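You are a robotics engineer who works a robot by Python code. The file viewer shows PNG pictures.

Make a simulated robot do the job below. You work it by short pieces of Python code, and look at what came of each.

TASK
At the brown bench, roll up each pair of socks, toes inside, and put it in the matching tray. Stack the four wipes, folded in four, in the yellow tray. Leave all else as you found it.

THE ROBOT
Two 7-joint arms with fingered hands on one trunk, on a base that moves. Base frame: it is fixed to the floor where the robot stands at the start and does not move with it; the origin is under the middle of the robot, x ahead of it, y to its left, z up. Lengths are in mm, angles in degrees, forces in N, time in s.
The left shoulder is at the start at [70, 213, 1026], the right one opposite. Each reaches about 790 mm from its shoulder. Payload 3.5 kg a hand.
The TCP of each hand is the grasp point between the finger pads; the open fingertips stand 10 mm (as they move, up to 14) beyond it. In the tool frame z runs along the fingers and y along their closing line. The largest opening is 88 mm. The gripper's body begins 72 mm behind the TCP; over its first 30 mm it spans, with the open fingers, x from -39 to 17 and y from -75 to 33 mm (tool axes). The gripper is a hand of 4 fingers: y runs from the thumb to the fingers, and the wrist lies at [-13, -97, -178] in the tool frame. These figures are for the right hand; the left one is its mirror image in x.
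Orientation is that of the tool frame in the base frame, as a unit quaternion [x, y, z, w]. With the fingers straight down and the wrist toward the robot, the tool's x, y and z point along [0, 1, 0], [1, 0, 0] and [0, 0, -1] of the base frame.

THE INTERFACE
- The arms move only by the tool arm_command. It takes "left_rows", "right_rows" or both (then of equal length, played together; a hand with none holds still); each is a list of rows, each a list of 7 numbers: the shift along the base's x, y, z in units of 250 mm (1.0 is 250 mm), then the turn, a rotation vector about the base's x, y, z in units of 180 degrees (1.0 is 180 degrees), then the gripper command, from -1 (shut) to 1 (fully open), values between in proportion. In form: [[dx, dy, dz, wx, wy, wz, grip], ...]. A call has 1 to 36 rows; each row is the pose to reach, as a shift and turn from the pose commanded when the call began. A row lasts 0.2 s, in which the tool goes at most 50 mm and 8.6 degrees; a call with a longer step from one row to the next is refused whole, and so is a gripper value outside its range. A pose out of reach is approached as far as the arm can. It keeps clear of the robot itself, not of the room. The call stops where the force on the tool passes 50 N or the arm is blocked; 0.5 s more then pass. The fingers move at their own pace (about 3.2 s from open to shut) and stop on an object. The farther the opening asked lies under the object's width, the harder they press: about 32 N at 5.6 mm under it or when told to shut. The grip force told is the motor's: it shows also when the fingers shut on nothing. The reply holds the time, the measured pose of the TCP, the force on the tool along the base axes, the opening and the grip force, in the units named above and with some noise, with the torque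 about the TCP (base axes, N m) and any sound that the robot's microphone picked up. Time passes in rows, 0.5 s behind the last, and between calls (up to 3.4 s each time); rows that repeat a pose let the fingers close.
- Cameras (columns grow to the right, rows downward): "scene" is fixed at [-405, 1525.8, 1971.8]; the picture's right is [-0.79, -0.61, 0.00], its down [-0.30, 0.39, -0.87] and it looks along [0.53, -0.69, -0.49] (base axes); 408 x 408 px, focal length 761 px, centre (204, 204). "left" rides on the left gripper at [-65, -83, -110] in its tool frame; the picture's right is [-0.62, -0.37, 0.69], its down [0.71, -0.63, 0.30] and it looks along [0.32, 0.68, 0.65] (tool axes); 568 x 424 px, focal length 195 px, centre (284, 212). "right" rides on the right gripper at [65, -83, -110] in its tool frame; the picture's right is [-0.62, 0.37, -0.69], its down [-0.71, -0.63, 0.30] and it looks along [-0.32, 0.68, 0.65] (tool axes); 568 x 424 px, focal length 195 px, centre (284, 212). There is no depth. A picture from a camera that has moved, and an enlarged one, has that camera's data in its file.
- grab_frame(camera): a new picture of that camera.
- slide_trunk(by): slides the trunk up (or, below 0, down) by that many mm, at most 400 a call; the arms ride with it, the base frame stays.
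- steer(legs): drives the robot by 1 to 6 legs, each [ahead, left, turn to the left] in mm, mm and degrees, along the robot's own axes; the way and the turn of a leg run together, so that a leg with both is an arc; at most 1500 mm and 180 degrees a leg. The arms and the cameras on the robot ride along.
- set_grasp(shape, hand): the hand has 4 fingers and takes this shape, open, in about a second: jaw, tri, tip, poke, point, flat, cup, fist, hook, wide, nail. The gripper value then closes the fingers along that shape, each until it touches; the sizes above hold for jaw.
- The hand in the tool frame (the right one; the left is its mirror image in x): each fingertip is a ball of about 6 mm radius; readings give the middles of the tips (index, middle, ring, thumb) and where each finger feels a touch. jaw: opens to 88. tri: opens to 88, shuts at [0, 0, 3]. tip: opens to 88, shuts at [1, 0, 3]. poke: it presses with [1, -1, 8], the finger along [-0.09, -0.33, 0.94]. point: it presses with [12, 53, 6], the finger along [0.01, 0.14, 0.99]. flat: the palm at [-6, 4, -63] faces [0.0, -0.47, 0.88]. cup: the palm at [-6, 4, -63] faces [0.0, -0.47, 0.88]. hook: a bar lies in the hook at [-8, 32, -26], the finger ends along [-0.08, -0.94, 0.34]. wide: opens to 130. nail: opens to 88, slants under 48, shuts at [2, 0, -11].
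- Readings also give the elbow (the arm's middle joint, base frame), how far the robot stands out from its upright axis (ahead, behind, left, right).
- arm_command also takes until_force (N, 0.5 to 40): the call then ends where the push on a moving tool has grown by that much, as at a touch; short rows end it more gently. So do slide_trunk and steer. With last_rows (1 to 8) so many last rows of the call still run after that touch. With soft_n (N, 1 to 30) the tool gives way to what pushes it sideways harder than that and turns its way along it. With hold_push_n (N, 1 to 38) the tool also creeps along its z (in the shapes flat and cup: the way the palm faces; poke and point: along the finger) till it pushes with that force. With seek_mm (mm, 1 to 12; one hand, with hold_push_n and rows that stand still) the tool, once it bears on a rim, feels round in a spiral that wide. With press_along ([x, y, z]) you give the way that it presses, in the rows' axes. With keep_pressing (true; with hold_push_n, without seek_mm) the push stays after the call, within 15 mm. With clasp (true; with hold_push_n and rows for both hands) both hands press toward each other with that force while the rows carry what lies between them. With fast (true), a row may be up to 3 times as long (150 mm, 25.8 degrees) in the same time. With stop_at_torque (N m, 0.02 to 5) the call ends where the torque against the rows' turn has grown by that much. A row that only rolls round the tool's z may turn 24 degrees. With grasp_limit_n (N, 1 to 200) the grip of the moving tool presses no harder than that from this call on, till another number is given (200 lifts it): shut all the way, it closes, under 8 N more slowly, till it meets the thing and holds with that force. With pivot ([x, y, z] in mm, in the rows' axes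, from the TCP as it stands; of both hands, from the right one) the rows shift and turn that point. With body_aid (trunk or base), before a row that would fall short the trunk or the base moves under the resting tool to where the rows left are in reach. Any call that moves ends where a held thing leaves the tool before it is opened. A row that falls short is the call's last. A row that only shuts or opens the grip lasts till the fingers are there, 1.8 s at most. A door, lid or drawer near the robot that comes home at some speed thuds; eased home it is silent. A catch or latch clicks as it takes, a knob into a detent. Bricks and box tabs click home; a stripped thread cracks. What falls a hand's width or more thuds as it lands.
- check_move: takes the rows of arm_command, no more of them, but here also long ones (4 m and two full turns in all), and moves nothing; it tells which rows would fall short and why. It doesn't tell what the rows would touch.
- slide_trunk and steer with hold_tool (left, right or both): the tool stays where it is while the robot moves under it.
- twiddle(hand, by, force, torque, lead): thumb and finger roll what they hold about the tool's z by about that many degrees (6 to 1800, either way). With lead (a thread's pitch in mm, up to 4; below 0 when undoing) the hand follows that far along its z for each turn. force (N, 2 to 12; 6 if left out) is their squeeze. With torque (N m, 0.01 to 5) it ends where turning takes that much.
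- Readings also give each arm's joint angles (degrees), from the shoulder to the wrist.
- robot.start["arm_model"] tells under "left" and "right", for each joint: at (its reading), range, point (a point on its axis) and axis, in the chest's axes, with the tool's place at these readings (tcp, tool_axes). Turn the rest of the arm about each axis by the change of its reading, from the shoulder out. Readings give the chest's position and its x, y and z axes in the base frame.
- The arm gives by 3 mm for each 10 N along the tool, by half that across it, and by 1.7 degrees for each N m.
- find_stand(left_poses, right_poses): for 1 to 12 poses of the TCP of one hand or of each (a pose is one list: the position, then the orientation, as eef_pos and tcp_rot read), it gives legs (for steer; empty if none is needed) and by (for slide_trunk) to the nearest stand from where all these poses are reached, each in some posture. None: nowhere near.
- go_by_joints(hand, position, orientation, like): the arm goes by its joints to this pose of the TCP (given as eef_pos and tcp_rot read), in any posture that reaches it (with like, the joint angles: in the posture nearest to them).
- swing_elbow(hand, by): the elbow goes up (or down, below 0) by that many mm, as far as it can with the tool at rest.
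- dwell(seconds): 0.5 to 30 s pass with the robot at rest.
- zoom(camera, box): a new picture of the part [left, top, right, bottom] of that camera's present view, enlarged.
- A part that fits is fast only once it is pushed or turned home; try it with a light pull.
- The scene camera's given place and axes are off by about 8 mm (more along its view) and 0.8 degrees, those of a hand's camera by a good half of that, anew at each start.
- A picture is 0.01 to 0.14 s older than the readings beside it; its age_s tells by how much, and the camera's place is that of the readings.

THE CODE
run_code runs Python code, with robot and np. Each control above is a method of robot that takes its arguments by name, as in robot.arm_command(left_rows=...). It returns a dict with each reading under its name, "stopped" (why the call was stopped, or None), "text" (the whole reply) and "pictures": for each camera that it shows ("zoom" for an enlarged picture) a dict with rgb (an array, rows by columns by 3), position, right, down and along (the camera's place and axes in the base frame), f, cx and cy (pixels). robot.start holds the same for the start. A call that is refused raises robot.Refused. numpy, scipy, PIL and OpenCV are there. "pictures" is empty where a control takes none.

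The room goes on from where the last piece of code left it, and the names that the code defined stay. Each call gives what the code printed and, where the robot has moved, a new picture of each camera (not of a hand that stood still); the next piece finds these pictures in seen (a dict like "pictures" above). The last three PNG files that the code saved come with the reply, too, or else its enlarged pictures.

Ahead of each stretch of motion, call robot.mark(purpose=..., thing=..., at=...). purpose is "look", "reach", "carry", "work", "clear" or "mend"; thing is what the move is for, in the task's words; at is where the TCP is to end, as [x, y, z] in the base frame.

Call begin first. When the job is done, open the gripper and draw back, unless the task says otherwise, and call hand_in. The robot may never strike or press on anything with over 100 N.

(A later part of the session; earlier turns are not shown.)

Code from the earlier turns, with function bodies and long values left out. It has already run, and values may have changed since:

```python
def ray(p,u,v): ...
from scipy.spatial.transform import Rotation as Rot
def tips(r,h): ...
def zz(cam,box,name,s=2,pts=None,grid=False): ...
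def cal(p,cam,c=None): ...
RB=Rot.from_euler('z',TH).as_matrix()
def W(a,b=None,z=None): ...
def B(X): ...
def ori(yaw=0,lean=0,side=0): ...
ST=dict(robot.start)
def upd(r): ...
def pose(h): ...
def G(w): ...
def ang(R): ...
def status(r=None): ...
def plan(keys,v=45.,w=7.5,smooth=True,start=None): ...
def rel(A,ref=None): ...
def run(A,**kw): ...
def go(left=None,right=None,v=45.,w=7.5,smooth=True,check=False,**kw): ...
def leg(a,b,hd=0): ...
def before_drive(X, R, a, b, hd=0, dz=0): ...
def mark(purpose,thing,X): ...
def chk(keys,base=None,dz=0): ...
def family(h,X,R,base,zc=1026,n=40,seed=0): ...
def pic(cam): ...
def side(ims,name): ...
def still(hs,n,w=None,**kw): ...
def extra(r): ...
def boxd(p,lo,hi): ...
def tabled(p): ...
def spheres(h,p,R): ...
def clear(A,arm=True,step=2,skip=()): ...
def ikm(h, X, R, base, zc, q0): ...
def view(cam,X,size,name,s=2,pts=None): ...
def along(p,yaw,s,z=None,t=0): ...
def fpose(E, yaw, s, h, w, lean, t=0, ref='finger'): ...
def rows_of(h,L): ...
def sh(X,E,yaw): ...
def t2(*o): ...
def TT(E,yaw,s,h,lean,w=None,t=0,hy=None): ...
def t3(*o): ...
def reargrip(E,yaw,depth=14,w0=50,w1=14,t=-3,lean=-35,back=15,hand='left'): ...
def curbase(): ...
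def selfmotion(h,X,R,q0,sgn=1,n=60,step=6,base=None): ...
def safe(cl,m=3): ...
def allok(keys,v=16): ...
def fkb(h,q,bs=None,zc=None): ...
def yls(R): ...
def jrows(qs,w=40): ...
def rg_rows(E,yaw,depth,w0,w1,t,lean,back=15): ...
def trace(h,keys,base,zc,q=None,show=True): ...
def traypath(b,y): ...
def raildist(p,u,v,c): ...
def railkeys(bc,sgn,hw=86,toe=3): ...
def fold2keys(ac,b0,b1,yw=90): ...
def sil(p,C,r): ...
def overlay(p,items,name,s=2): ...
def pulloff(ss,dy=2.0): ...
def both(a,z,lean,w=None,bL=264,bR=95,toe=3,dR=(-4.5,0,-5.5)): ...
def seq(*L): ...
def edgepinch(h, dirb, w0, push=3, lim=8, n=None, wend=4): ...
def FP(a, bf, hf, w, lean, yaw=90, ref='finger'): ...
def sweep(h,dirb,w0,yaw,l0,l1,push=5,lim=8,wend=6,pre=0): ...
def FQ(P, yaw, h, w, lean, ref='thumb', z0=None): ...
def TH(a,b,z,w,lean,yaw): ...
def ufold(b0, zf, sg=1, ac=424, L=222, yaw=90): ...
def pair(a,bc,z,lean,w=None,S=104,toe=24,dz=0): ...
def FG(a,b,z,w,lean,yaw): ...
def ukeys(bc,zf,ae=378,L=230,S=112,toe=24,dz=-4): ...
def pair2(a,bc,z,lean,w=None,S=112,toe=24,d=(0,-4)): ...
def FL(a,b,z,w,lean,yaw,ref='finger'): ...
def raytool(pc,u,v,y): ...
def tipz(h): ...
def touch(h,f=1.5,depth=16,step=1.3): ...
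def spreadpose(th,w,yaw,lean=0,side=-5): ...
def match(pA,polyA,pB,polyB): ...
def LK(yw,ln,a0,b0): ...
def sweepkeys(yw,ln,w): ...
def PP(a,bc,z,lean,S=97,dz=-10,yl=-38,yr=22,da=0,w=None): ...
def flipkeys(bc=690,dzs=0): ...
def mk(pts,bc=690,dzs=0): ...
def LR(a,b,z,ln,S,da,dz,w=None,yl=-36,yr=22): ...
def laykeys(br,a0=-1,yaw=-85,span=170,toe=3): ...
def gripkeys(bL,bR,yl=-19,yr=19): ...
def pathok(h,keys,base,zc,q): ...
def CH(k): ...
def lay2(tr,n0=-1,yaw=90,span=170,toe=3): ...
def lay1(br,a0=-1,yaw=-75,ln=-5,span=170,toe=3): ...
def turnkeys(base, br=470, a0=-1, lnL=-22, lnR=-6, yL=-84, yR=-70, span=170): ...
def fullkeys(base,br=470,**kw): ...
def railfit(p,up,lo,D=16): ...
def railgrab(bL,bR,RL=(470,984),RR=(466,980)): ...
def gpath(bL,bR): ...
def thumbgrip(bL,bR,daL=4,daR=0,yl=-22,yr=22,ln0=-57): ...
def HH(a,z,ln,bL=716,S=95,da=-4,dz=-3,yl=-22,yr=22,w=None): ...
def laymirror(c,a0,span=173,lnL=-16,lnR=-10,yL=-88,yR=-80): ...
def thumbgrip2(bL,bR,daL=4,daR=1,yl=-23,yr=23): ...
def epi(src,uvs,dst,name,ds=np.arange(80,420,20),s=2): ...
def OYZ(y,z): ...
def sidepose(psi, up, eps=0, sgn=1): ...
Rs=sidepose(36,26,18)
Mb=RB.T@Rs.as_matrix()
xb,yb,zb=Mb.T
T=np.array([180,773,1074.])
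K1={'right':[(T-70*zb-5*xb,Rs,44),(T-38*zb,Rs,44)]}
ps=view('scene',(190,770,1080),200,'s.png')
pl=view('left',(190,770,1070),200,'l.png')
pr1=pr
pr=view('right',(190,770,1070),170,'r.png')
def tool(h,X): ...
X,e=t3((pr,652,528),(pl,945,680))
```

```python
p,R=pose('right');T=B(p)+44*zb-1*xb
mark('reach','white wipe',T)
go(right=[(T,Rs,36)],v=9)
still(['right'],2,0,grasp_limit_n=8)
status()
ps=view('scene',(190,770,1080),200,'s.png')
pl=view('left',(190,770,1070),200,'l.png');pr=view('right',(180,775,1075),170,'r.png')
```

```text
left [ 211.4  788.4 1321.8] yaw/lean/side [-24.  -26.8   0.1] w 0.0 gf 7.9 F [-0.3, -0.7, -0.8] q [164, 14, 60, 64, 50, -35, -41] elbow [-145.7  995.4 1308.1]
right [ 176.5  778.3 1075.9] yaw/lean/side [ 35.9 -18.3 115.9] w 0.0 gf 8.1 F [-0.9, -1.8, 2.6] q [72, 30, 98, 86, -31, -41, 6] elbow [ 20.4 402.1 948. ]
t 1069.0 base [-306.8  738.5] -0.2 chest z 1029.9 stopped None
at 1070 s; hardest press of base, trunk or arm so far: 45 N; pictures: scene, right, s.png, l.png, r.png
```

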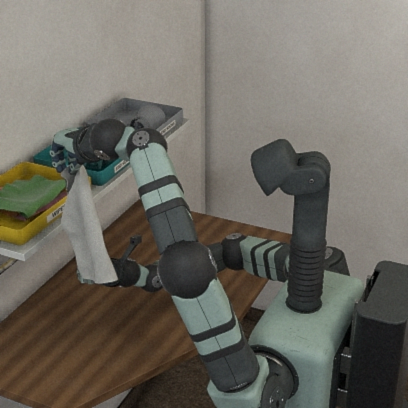

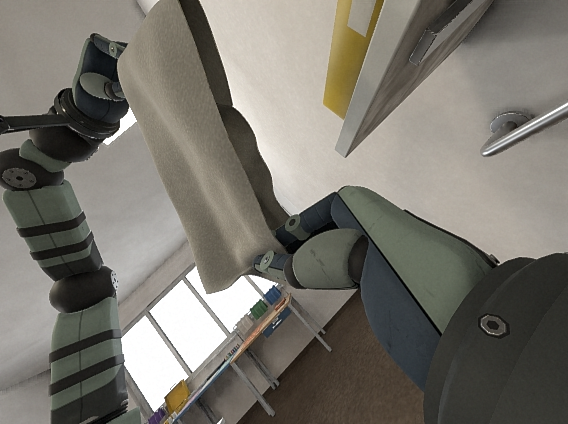

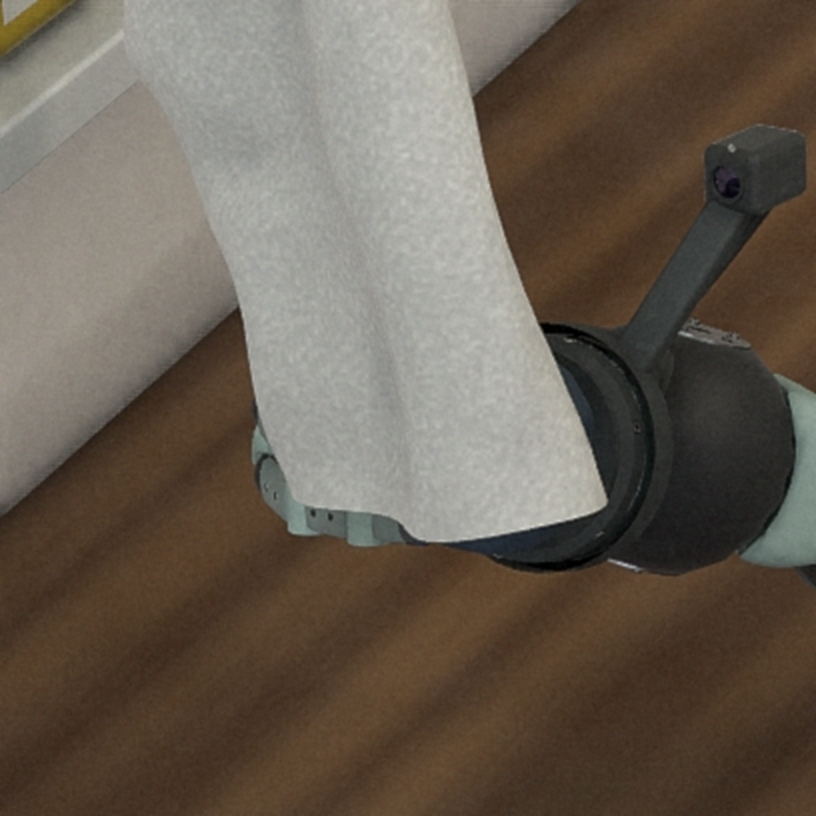

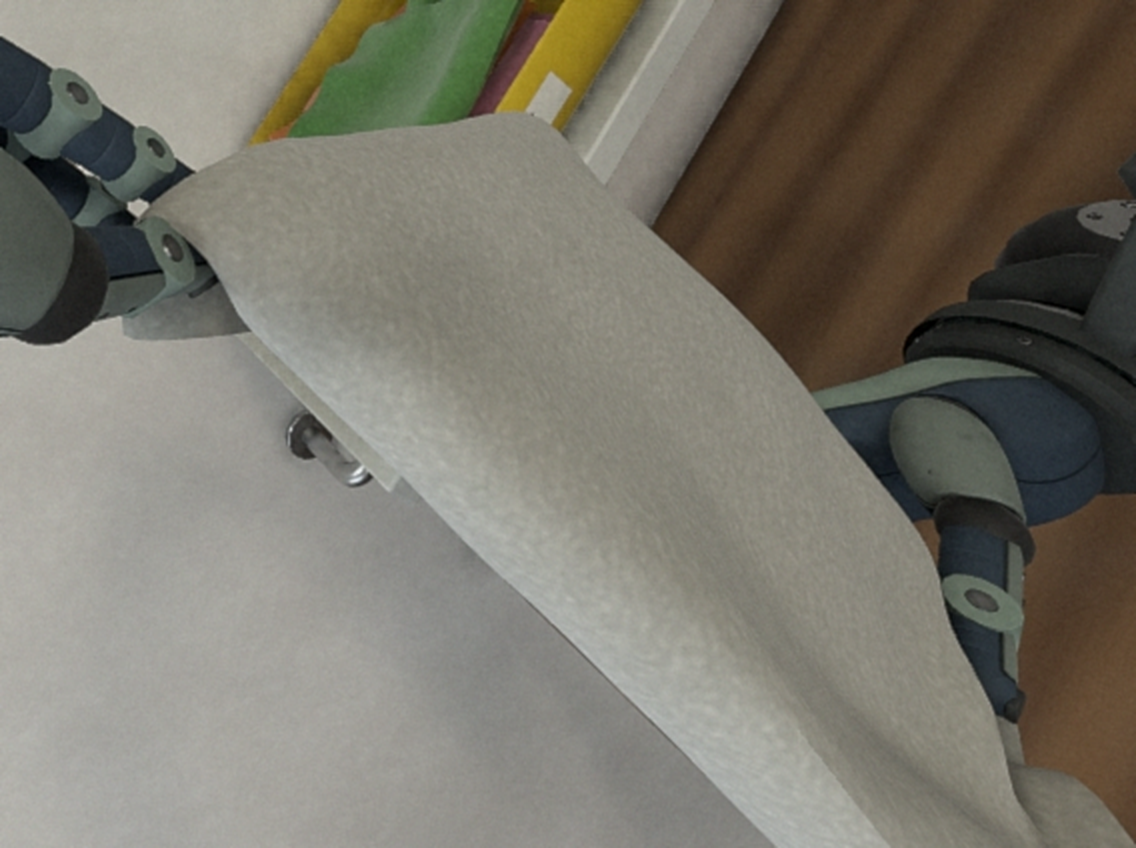

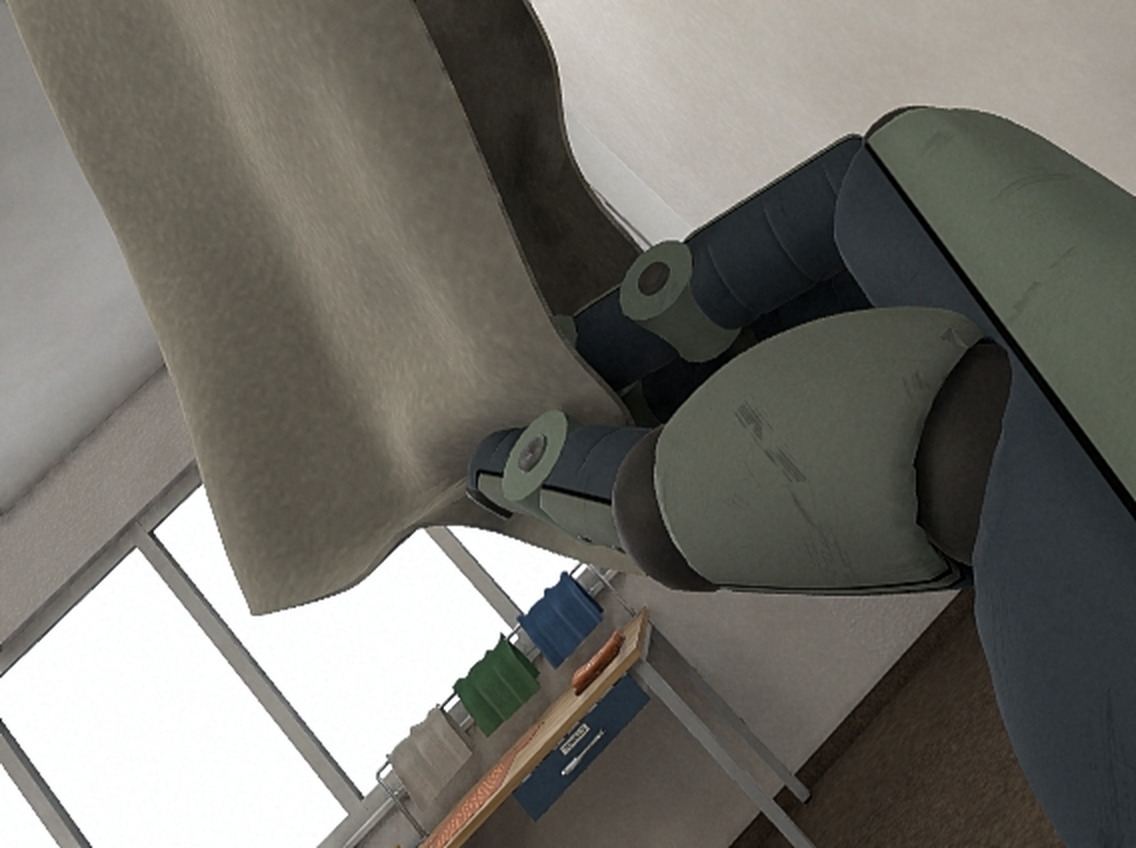

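```python
import inspect
status()
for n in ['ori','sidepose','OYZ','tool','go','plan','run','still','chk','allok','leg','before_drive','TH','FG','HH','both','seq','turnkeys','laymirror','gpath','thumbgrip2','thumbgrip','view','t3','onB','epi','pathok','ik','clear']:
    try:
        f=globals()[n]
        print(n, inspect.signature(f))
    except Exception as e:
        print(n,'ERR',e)
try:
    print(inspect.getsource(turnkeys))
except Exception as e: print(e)
from PIL import Image
for c in ['scene','left','right']:
    p=pic(c)
    im=Image.fromarray(p['rgb']); im=im.resize((im.width*2,im.height*2),Image.LANCZOS); im.save(c+'_now.png')
```

```text
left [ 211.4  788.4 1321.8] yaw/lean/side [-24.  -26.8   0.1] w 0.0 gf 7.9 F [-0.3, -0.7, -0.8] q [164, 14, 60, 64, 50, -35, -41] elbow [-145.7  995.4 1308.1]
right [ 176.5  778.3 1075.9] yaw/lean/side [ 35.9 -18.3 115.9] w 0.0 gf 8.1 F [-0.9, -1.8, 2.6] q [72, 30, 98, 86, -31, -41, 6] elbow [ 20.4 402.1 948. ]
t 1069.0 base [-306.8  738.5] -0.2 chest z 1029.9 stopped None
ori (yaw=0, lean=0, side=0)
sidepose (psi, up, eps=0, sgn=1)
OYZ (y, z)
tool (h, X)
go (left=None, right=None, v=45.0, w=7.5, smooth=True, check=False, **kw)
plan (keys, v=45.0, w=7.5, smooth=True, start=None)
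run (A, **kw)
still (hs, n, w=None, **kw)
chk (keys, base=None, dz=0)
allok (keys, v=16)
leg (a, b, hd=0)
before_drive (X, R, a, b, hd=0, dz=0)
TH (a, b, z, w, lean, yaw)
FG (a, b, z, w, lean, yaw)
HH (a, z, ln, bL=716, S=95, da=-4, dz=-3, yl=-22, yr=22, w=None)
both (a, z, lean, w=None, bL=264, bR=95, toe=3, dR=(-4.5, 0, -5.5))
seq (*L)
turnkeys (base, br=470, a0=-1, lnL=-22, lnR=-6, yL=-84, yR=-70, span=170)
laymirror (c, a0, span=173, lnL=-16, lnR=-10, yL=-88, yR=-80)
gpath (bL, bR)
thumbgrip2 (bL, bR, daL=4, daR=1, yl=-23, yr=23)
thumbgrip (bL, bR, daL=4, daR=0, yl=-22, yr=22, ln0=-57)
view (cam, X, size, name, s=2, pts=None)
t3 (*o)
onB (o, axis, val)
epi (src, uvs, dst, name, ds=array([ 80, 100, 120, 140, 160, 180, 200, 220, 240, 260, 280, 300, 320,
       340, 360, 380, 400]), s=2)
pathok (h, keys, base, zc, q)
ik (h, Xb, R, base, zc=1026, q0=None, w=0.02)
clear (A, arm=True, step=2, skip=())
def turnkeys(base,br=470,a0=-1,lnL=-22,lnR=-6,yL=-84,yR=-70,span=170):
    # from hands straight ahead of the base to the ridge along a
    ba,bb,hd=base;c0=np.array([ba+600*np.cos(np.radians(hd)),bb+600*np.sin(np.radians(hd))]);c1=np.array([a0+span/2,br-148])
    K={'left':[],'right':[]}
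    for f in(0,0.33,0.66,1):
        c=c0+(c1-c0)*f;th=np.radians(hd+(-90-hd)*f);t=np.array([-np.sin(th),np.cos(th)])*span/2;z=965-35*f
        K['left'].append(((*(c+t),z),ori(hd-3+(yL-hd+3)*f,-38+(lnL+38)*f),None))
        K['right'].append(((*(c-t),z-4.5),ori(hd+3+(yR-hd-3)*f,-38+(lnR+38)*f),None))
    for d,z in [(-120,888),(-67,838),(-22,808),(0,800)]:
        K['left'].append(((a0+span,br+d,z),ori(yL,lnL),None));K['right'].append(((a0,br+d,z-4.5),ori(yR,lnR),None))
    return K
at 1070 s; hardest press of base, trunk or arm so far: 45 N; pictures: scene_now.png, left_now.png, right_now.png
```

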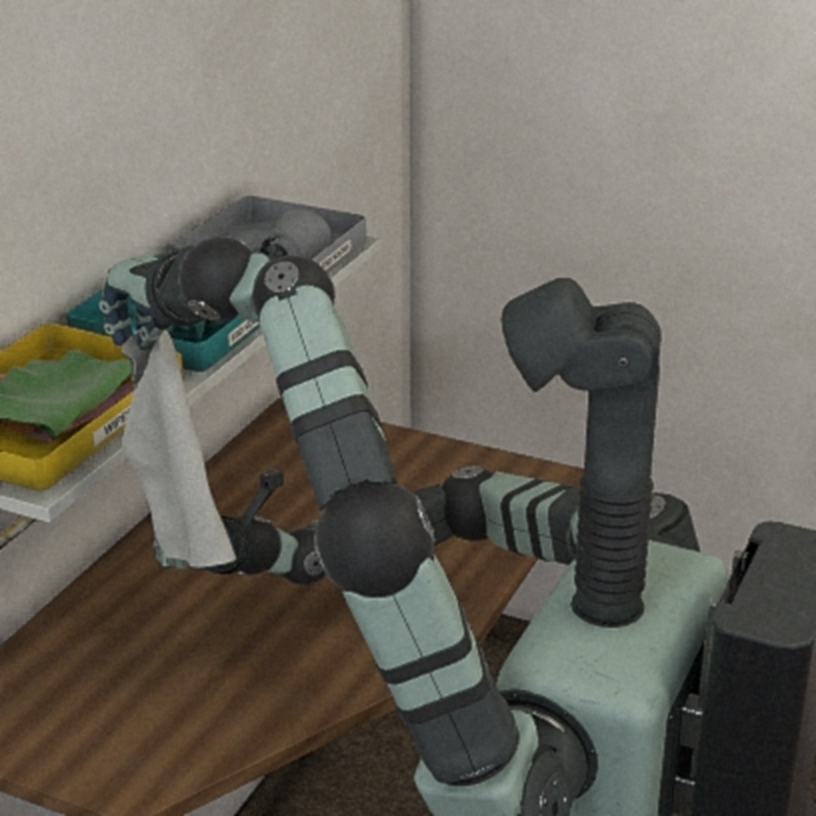

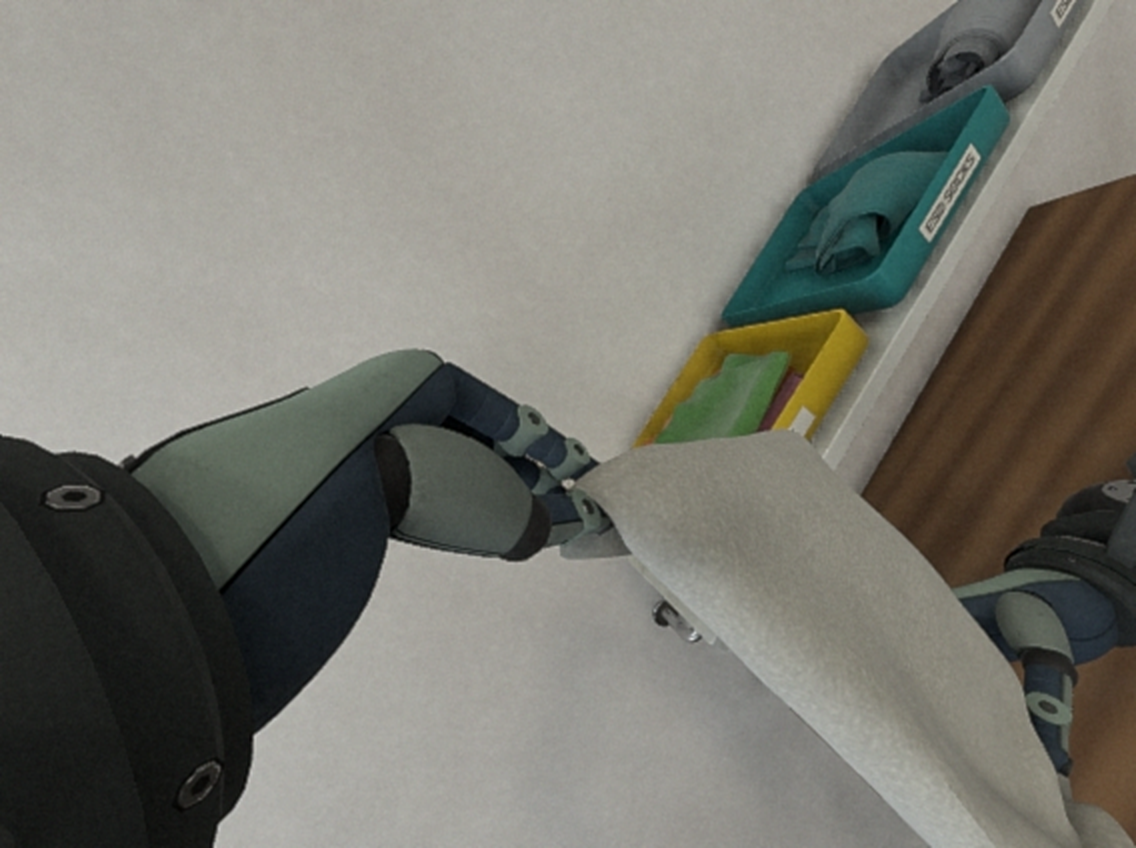

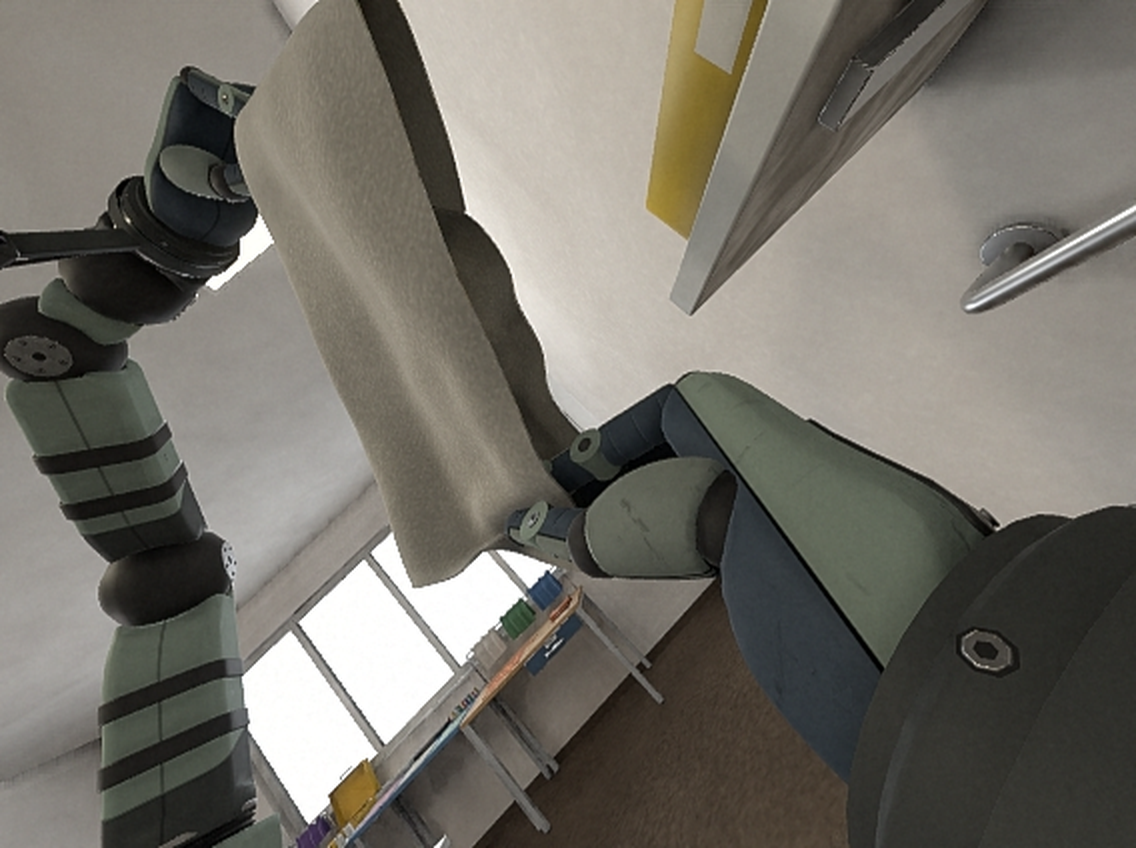

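```python
from scipy.spatial.transform import Slerp
def sl(R0,R1,f): return Slerp([0,1],Rot.concatenate([R0,R1]))(f)
pR,RR0=pose('right');pL,RL0=pose('left')
RR1=ori(0,-22,0);RL1=ori(-24,-20,-78)
K={'right':[((183,722,1118),sl(RR0,RR1,.33),None),((192,668,1183),sl(RR0,RR1,.67),None),((198,640,1245),RR1,None)],
   'left':[((208,866,1298),sl(RL0,RL1,.33),None),((205,890,1224),sl(RL0,RL1,.67),None),((200,840,1138),RL1,None)]}
A=plan(K,v=25,w=6)
print(len(A['left']),[int(np.linalg.norm(l[0]-r[0])) for l,r in zip(A['left'],A['right'])])
print(allok(K,v=25));print(clear(A))
for h in K: print(h,pathok(h,[(B(p),R) for p,R,g in A[h]],(-306.8,738.5,-0.2),1030,ST[h+'_joint angles'])[:3])
```

```text
22 [244, 241, 239, 237, 235, 233, 232, 230, 227, 225, 224, 223, 223, 225, 226, 227, 227, 226, 226, 225, 225, 226]
True
{'right': {}, 'left': {}}
right (0, np.float64(6.0), array([164.,  16.,  65.,  81.,  71., -18., -25.]))
left (0, np.float64(7.0), array([105.,  60.,  88.,  96.,  -1., -39., -10.]))
at 1070 s; hardest press of base, trunk or arm so far: 45 N; pictures: scene
```

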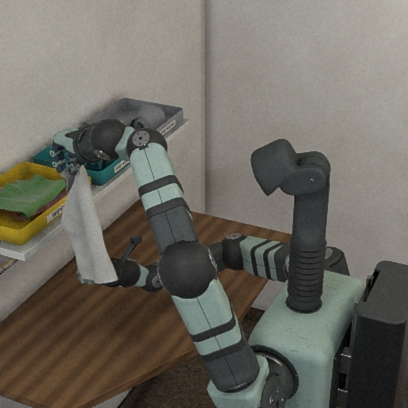

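```python
mark('work','white wipe',(198,640,1245))
run(A);status()
def big3(cams=('scene','left','right')):
    P={}
    for c in cams:
        p=pic(c);P[c]=p
        im=Image.fromarray(p['rgb']); im=im.resize((im.width*2,im.height*2),Image.LANCZOS); im.save(c+'_now.png')
    return P
P0=big3()
```

```text
left [ 200.6  840.5 1138.2] yaw/lean/side [-23.7 -20.1 -78.2] w 0.0 gf 7.6 F [0.1, -1.8, -1.8] q [103, 60, 91, 96, 2, -39, -11] elbow [ -69.6 1189.9 1068. ]
right [ 197.7  641.2 1245.2] yaw/lean/side [ -0.3 -22.1   0. ] w 0.0 gf 8.6 F [0.2, 1.9, 0.4] q [166, 16, 63, 82, 70, -19, -24] elbow [-152.9  468.9 1308. ]
t 1075.5 base [-306.8  738.5] -0.1 chest z 1028.9 stopped None
at 1076 s; hardest press of base, trunk or arm so far: 45 N; pictures: scene, right, left, scene_now.png, left_now.png, right_now.png
```

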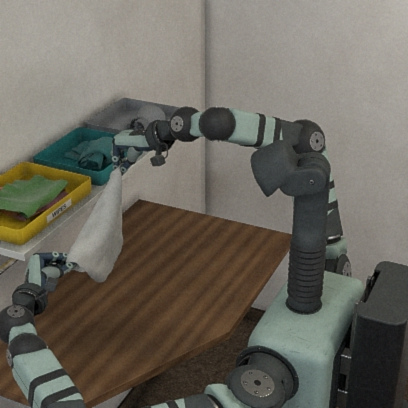

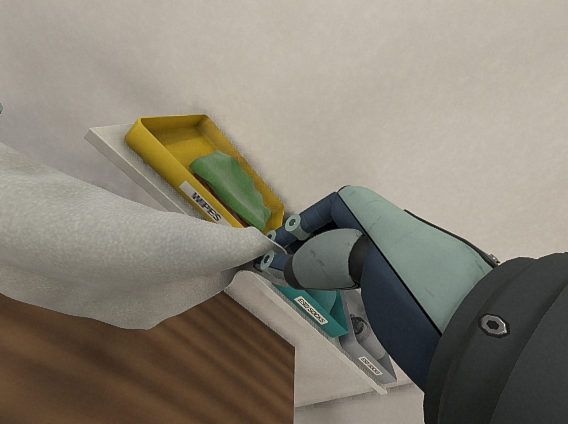

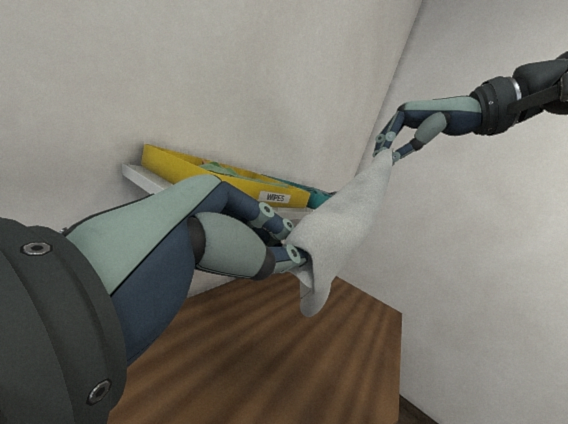

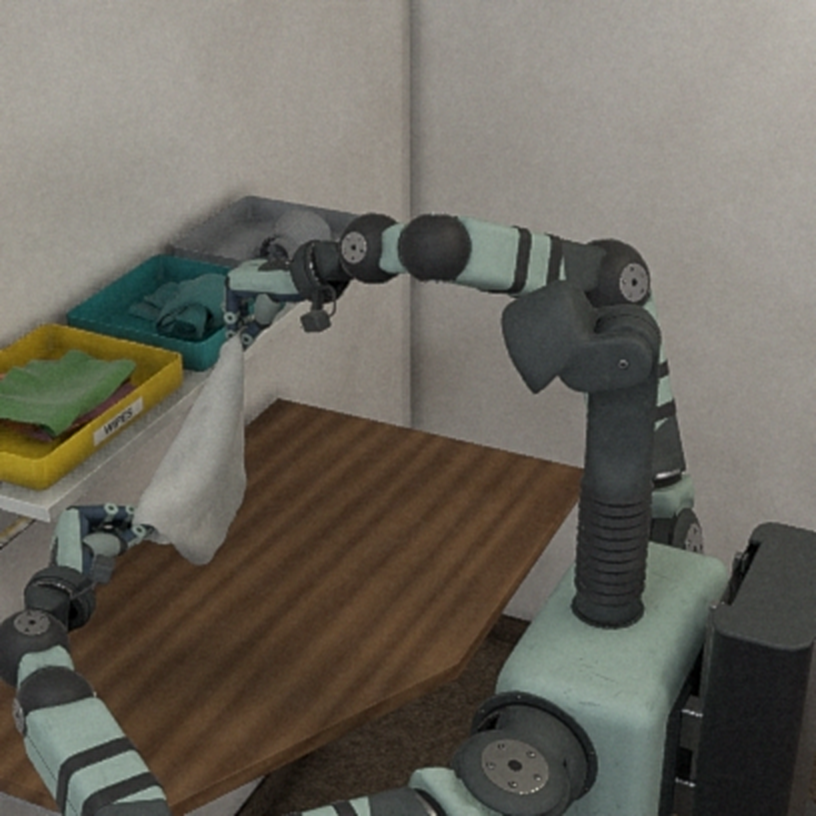

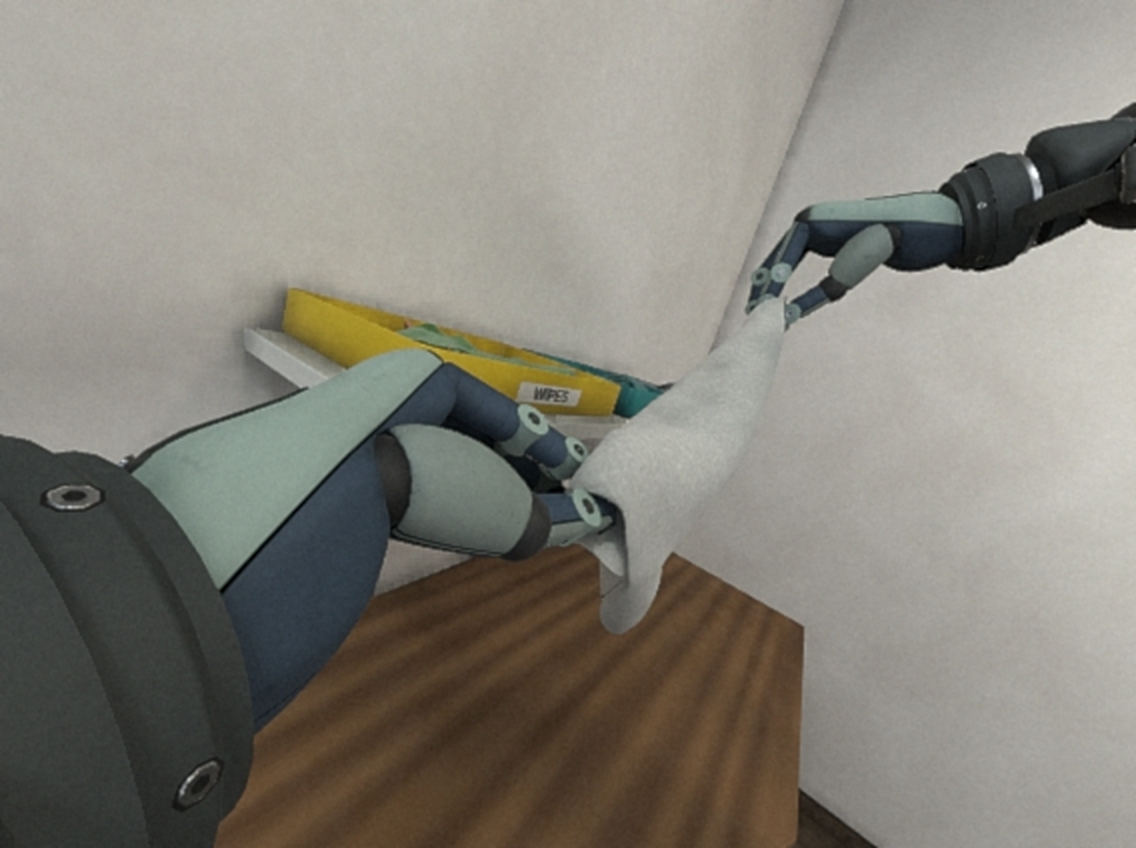

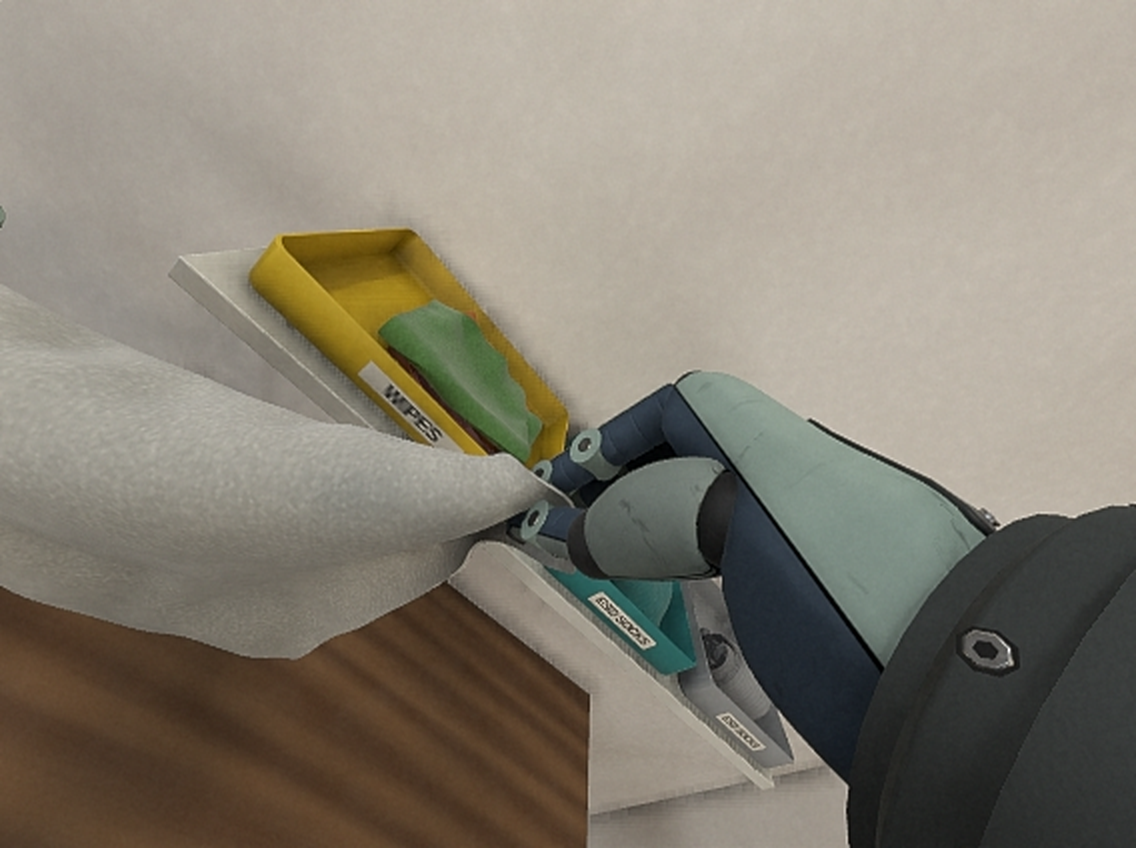

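```python
K={'left':[((198,815,1100),None,0),((195,822,1075),ori(-24,-15,-85),44)]}
print(allok(K))
mark('clear','white wipe',(195,822,1075))
go(**K,v=[16,7]);still(['left'],3);status()
P1=big3()
```

```text
True
left [ 194.8  821.7 1074.9] yaw/lean/side [-24.3 -14.9 -85. ] w 43.2 gf 0.0 F [0.5, -1.8, -1.4] q [92, 60, 90, 100, -5, -37, -9] elbow [ -63.9 1188.6 1036.9]
right [ 197.6  641.3 1245.2] yaw/lean/side [ -0.3 -22.1   0. ] w 0.0 gf 8.2 F [0.2, 2.0, 0.5] q [165, 16, 64, 81, 72, -18, -25] elbow [-149.8  468.1 1307.2]
t 1078.4 base [-306.8  738.5] -0.2 chest z 1029.1 stopped None
at 1081 s; hardest press of base, trunk or arm so far: 45 N; pictures: scene, left, scene_now.png, left_now.png, right_now.png
```

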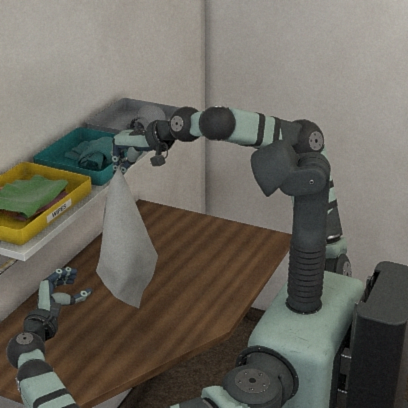

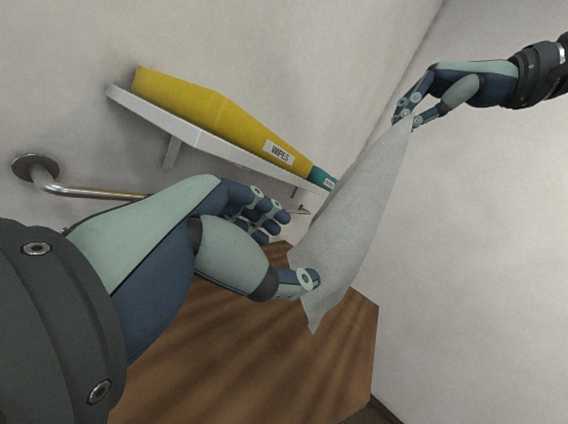

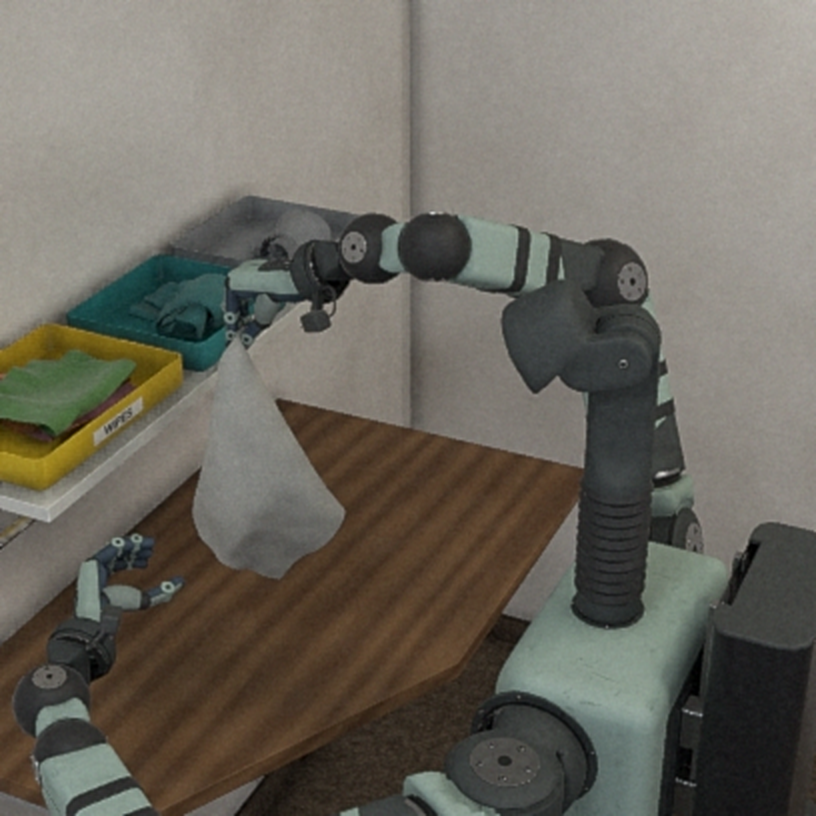

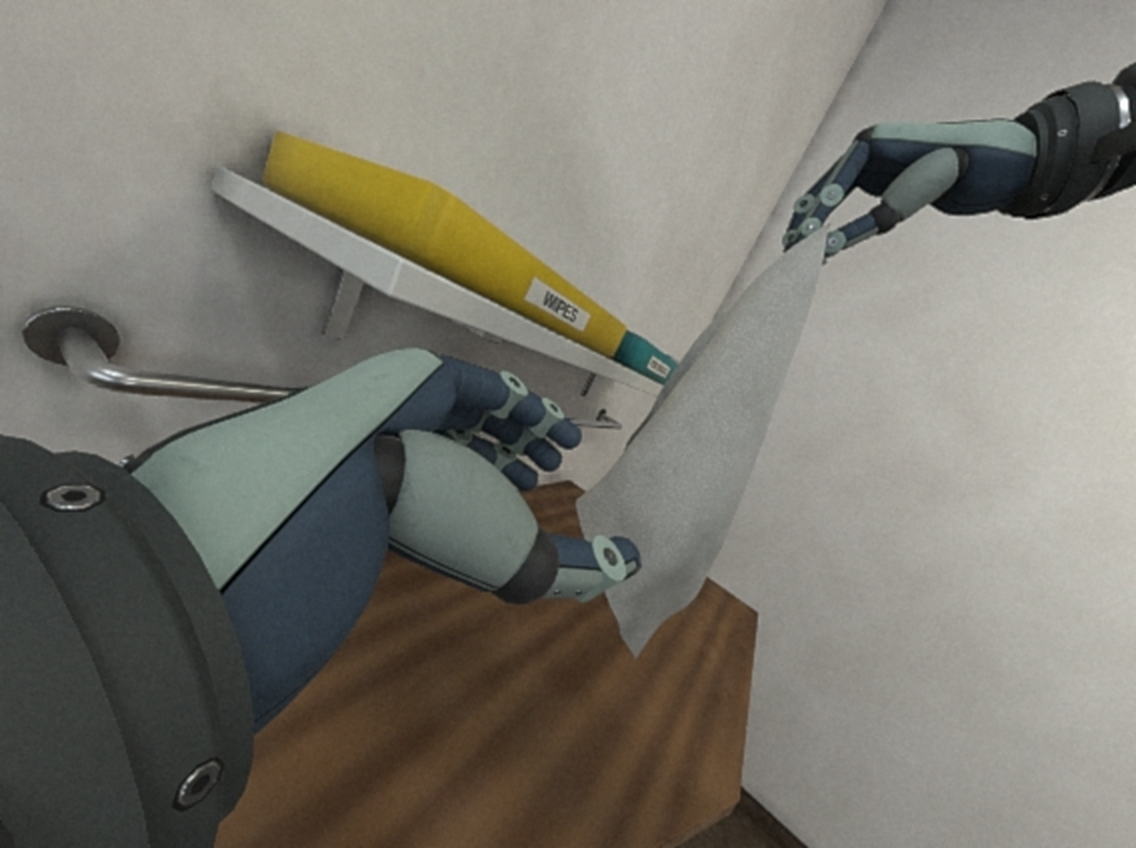

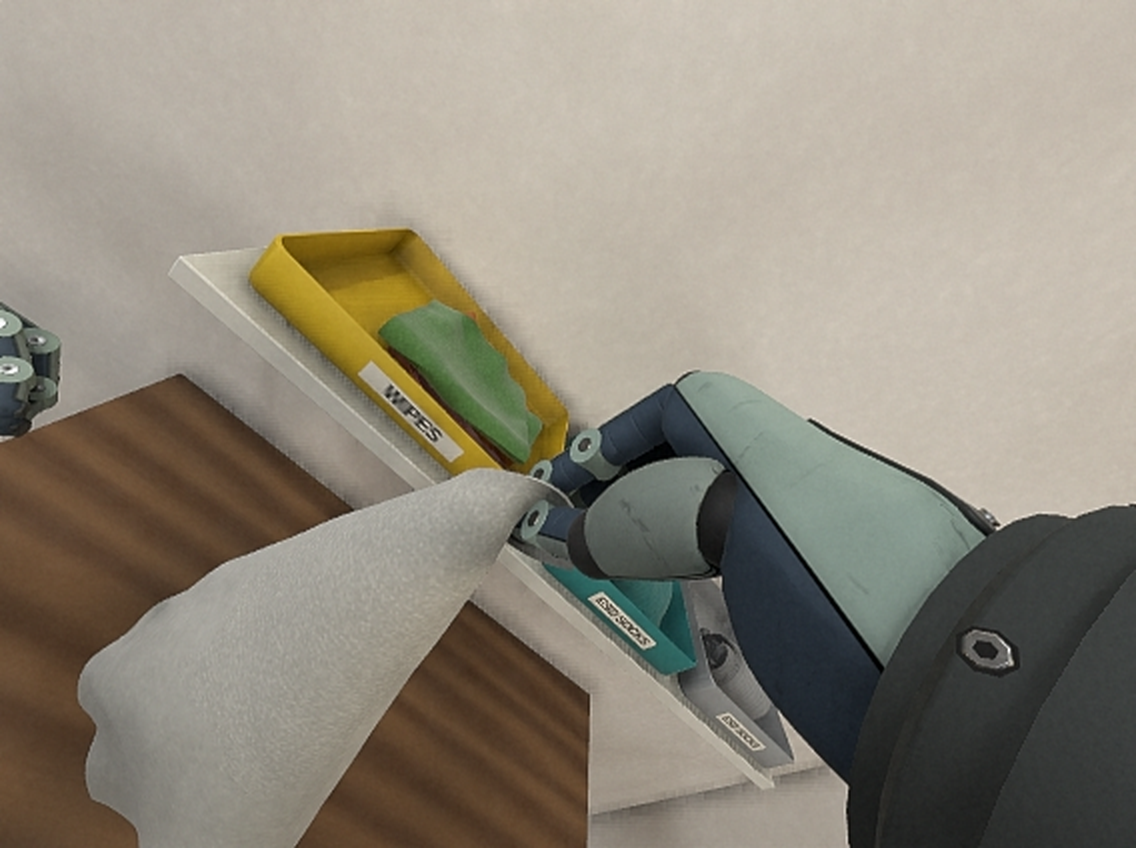

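```python
ps=view('scene',(200,640,1060),480,'s.png');pl=view('left',(200,650,1050),520,'l.png');pr=pic('right')
Image.fromarray(pr['rgb']).resize((1136,848),Image.LANCZOS).save('r.png')
```

```text
at 1082 s; hardest press of base, trunk or arm so far: 45 N; pictures: s.png, l.png, r.png
```

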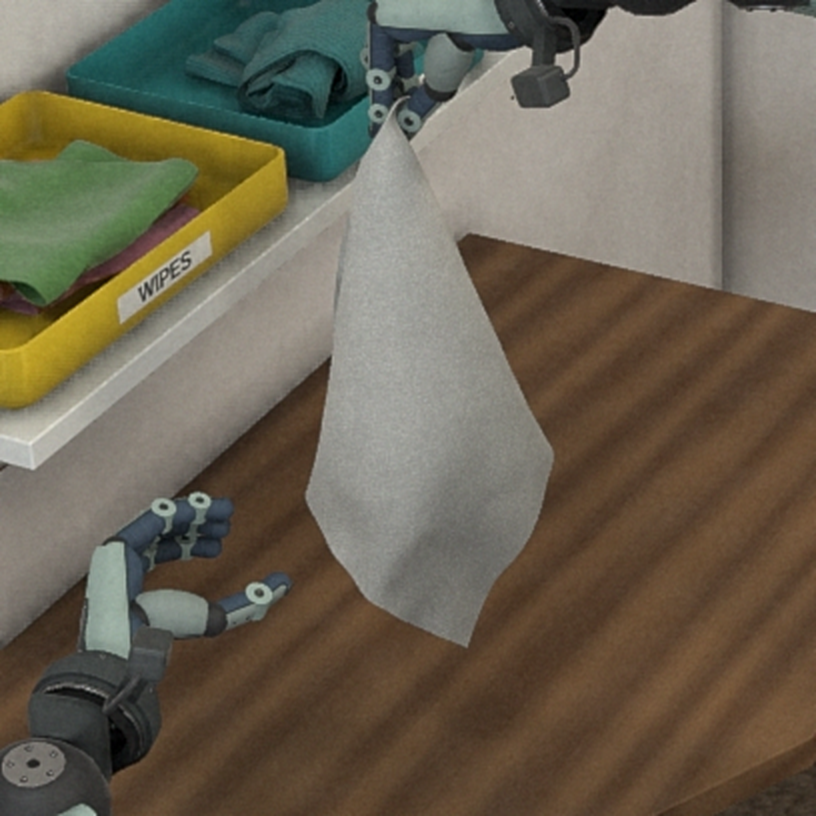

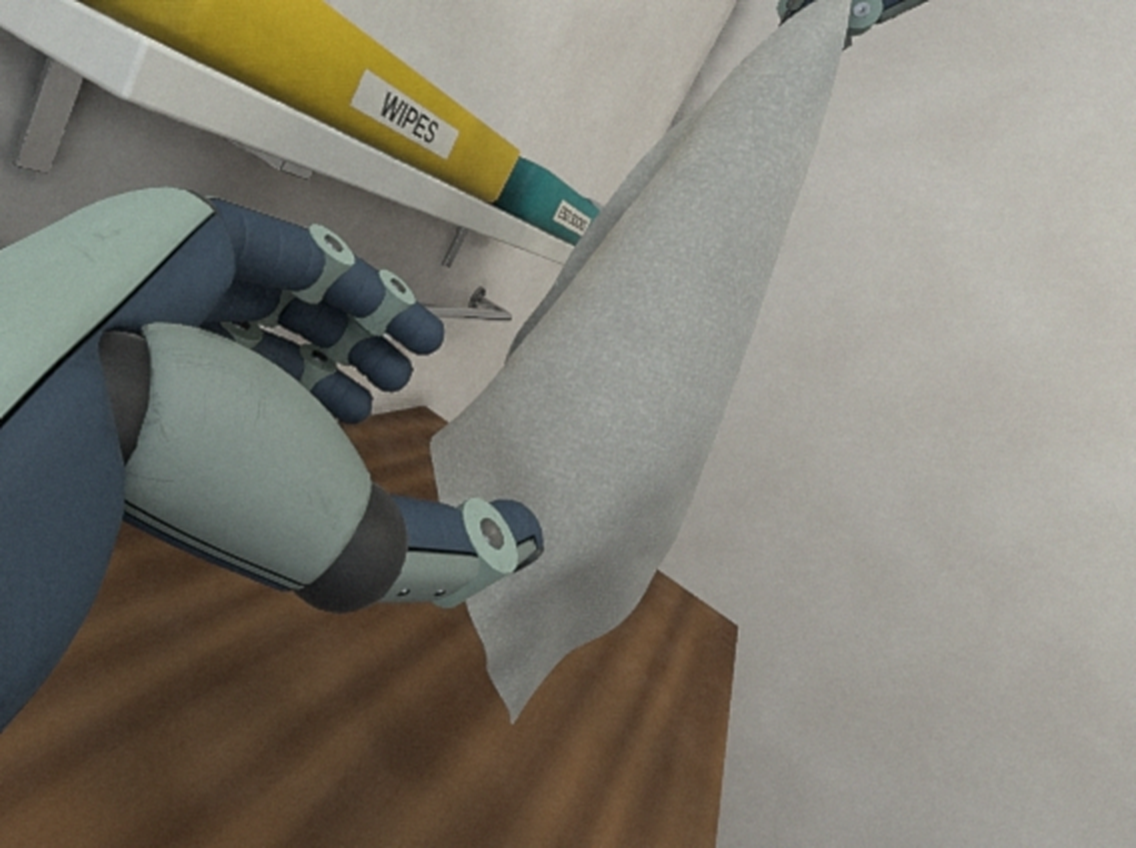

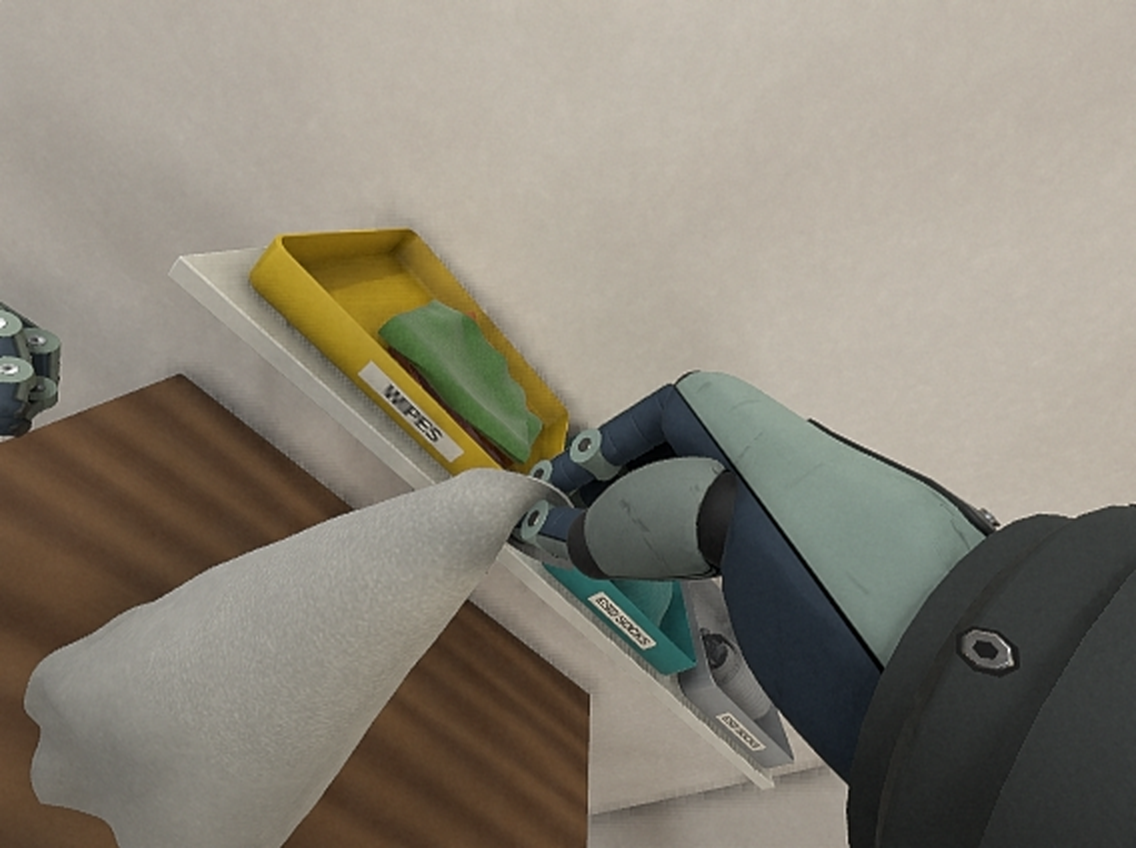

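```python
pR=B(pose('right')[0])
for n,a,b in [('C3?',(308,497),(432,440)),('C1',(467,645),(514,722))]:
    X,e=t3((ps,*a),(pl,*b));print(n,X.round(0),e,np.linalg.norm(X-pR).round())
ps2=view('scene',(200,640,1060),480,'s.png');pl2=view('left',(200,650,1020),380,'l.png');pr2=pic('right')
Image.fromarray(pr2['rgb']).resize((1136,848),Image.LANCZOS).save('r.png')
```

```text
C3? [ 241.  695. 1021.] [1.2, 1.2] 235.0
C1 [152. 670. 924.] [0.8, 0.8] 326.0
at 1082 s; hardest press of base, trunk or arm so far: 45 N; pictures: s.png, l.png, r.png
```

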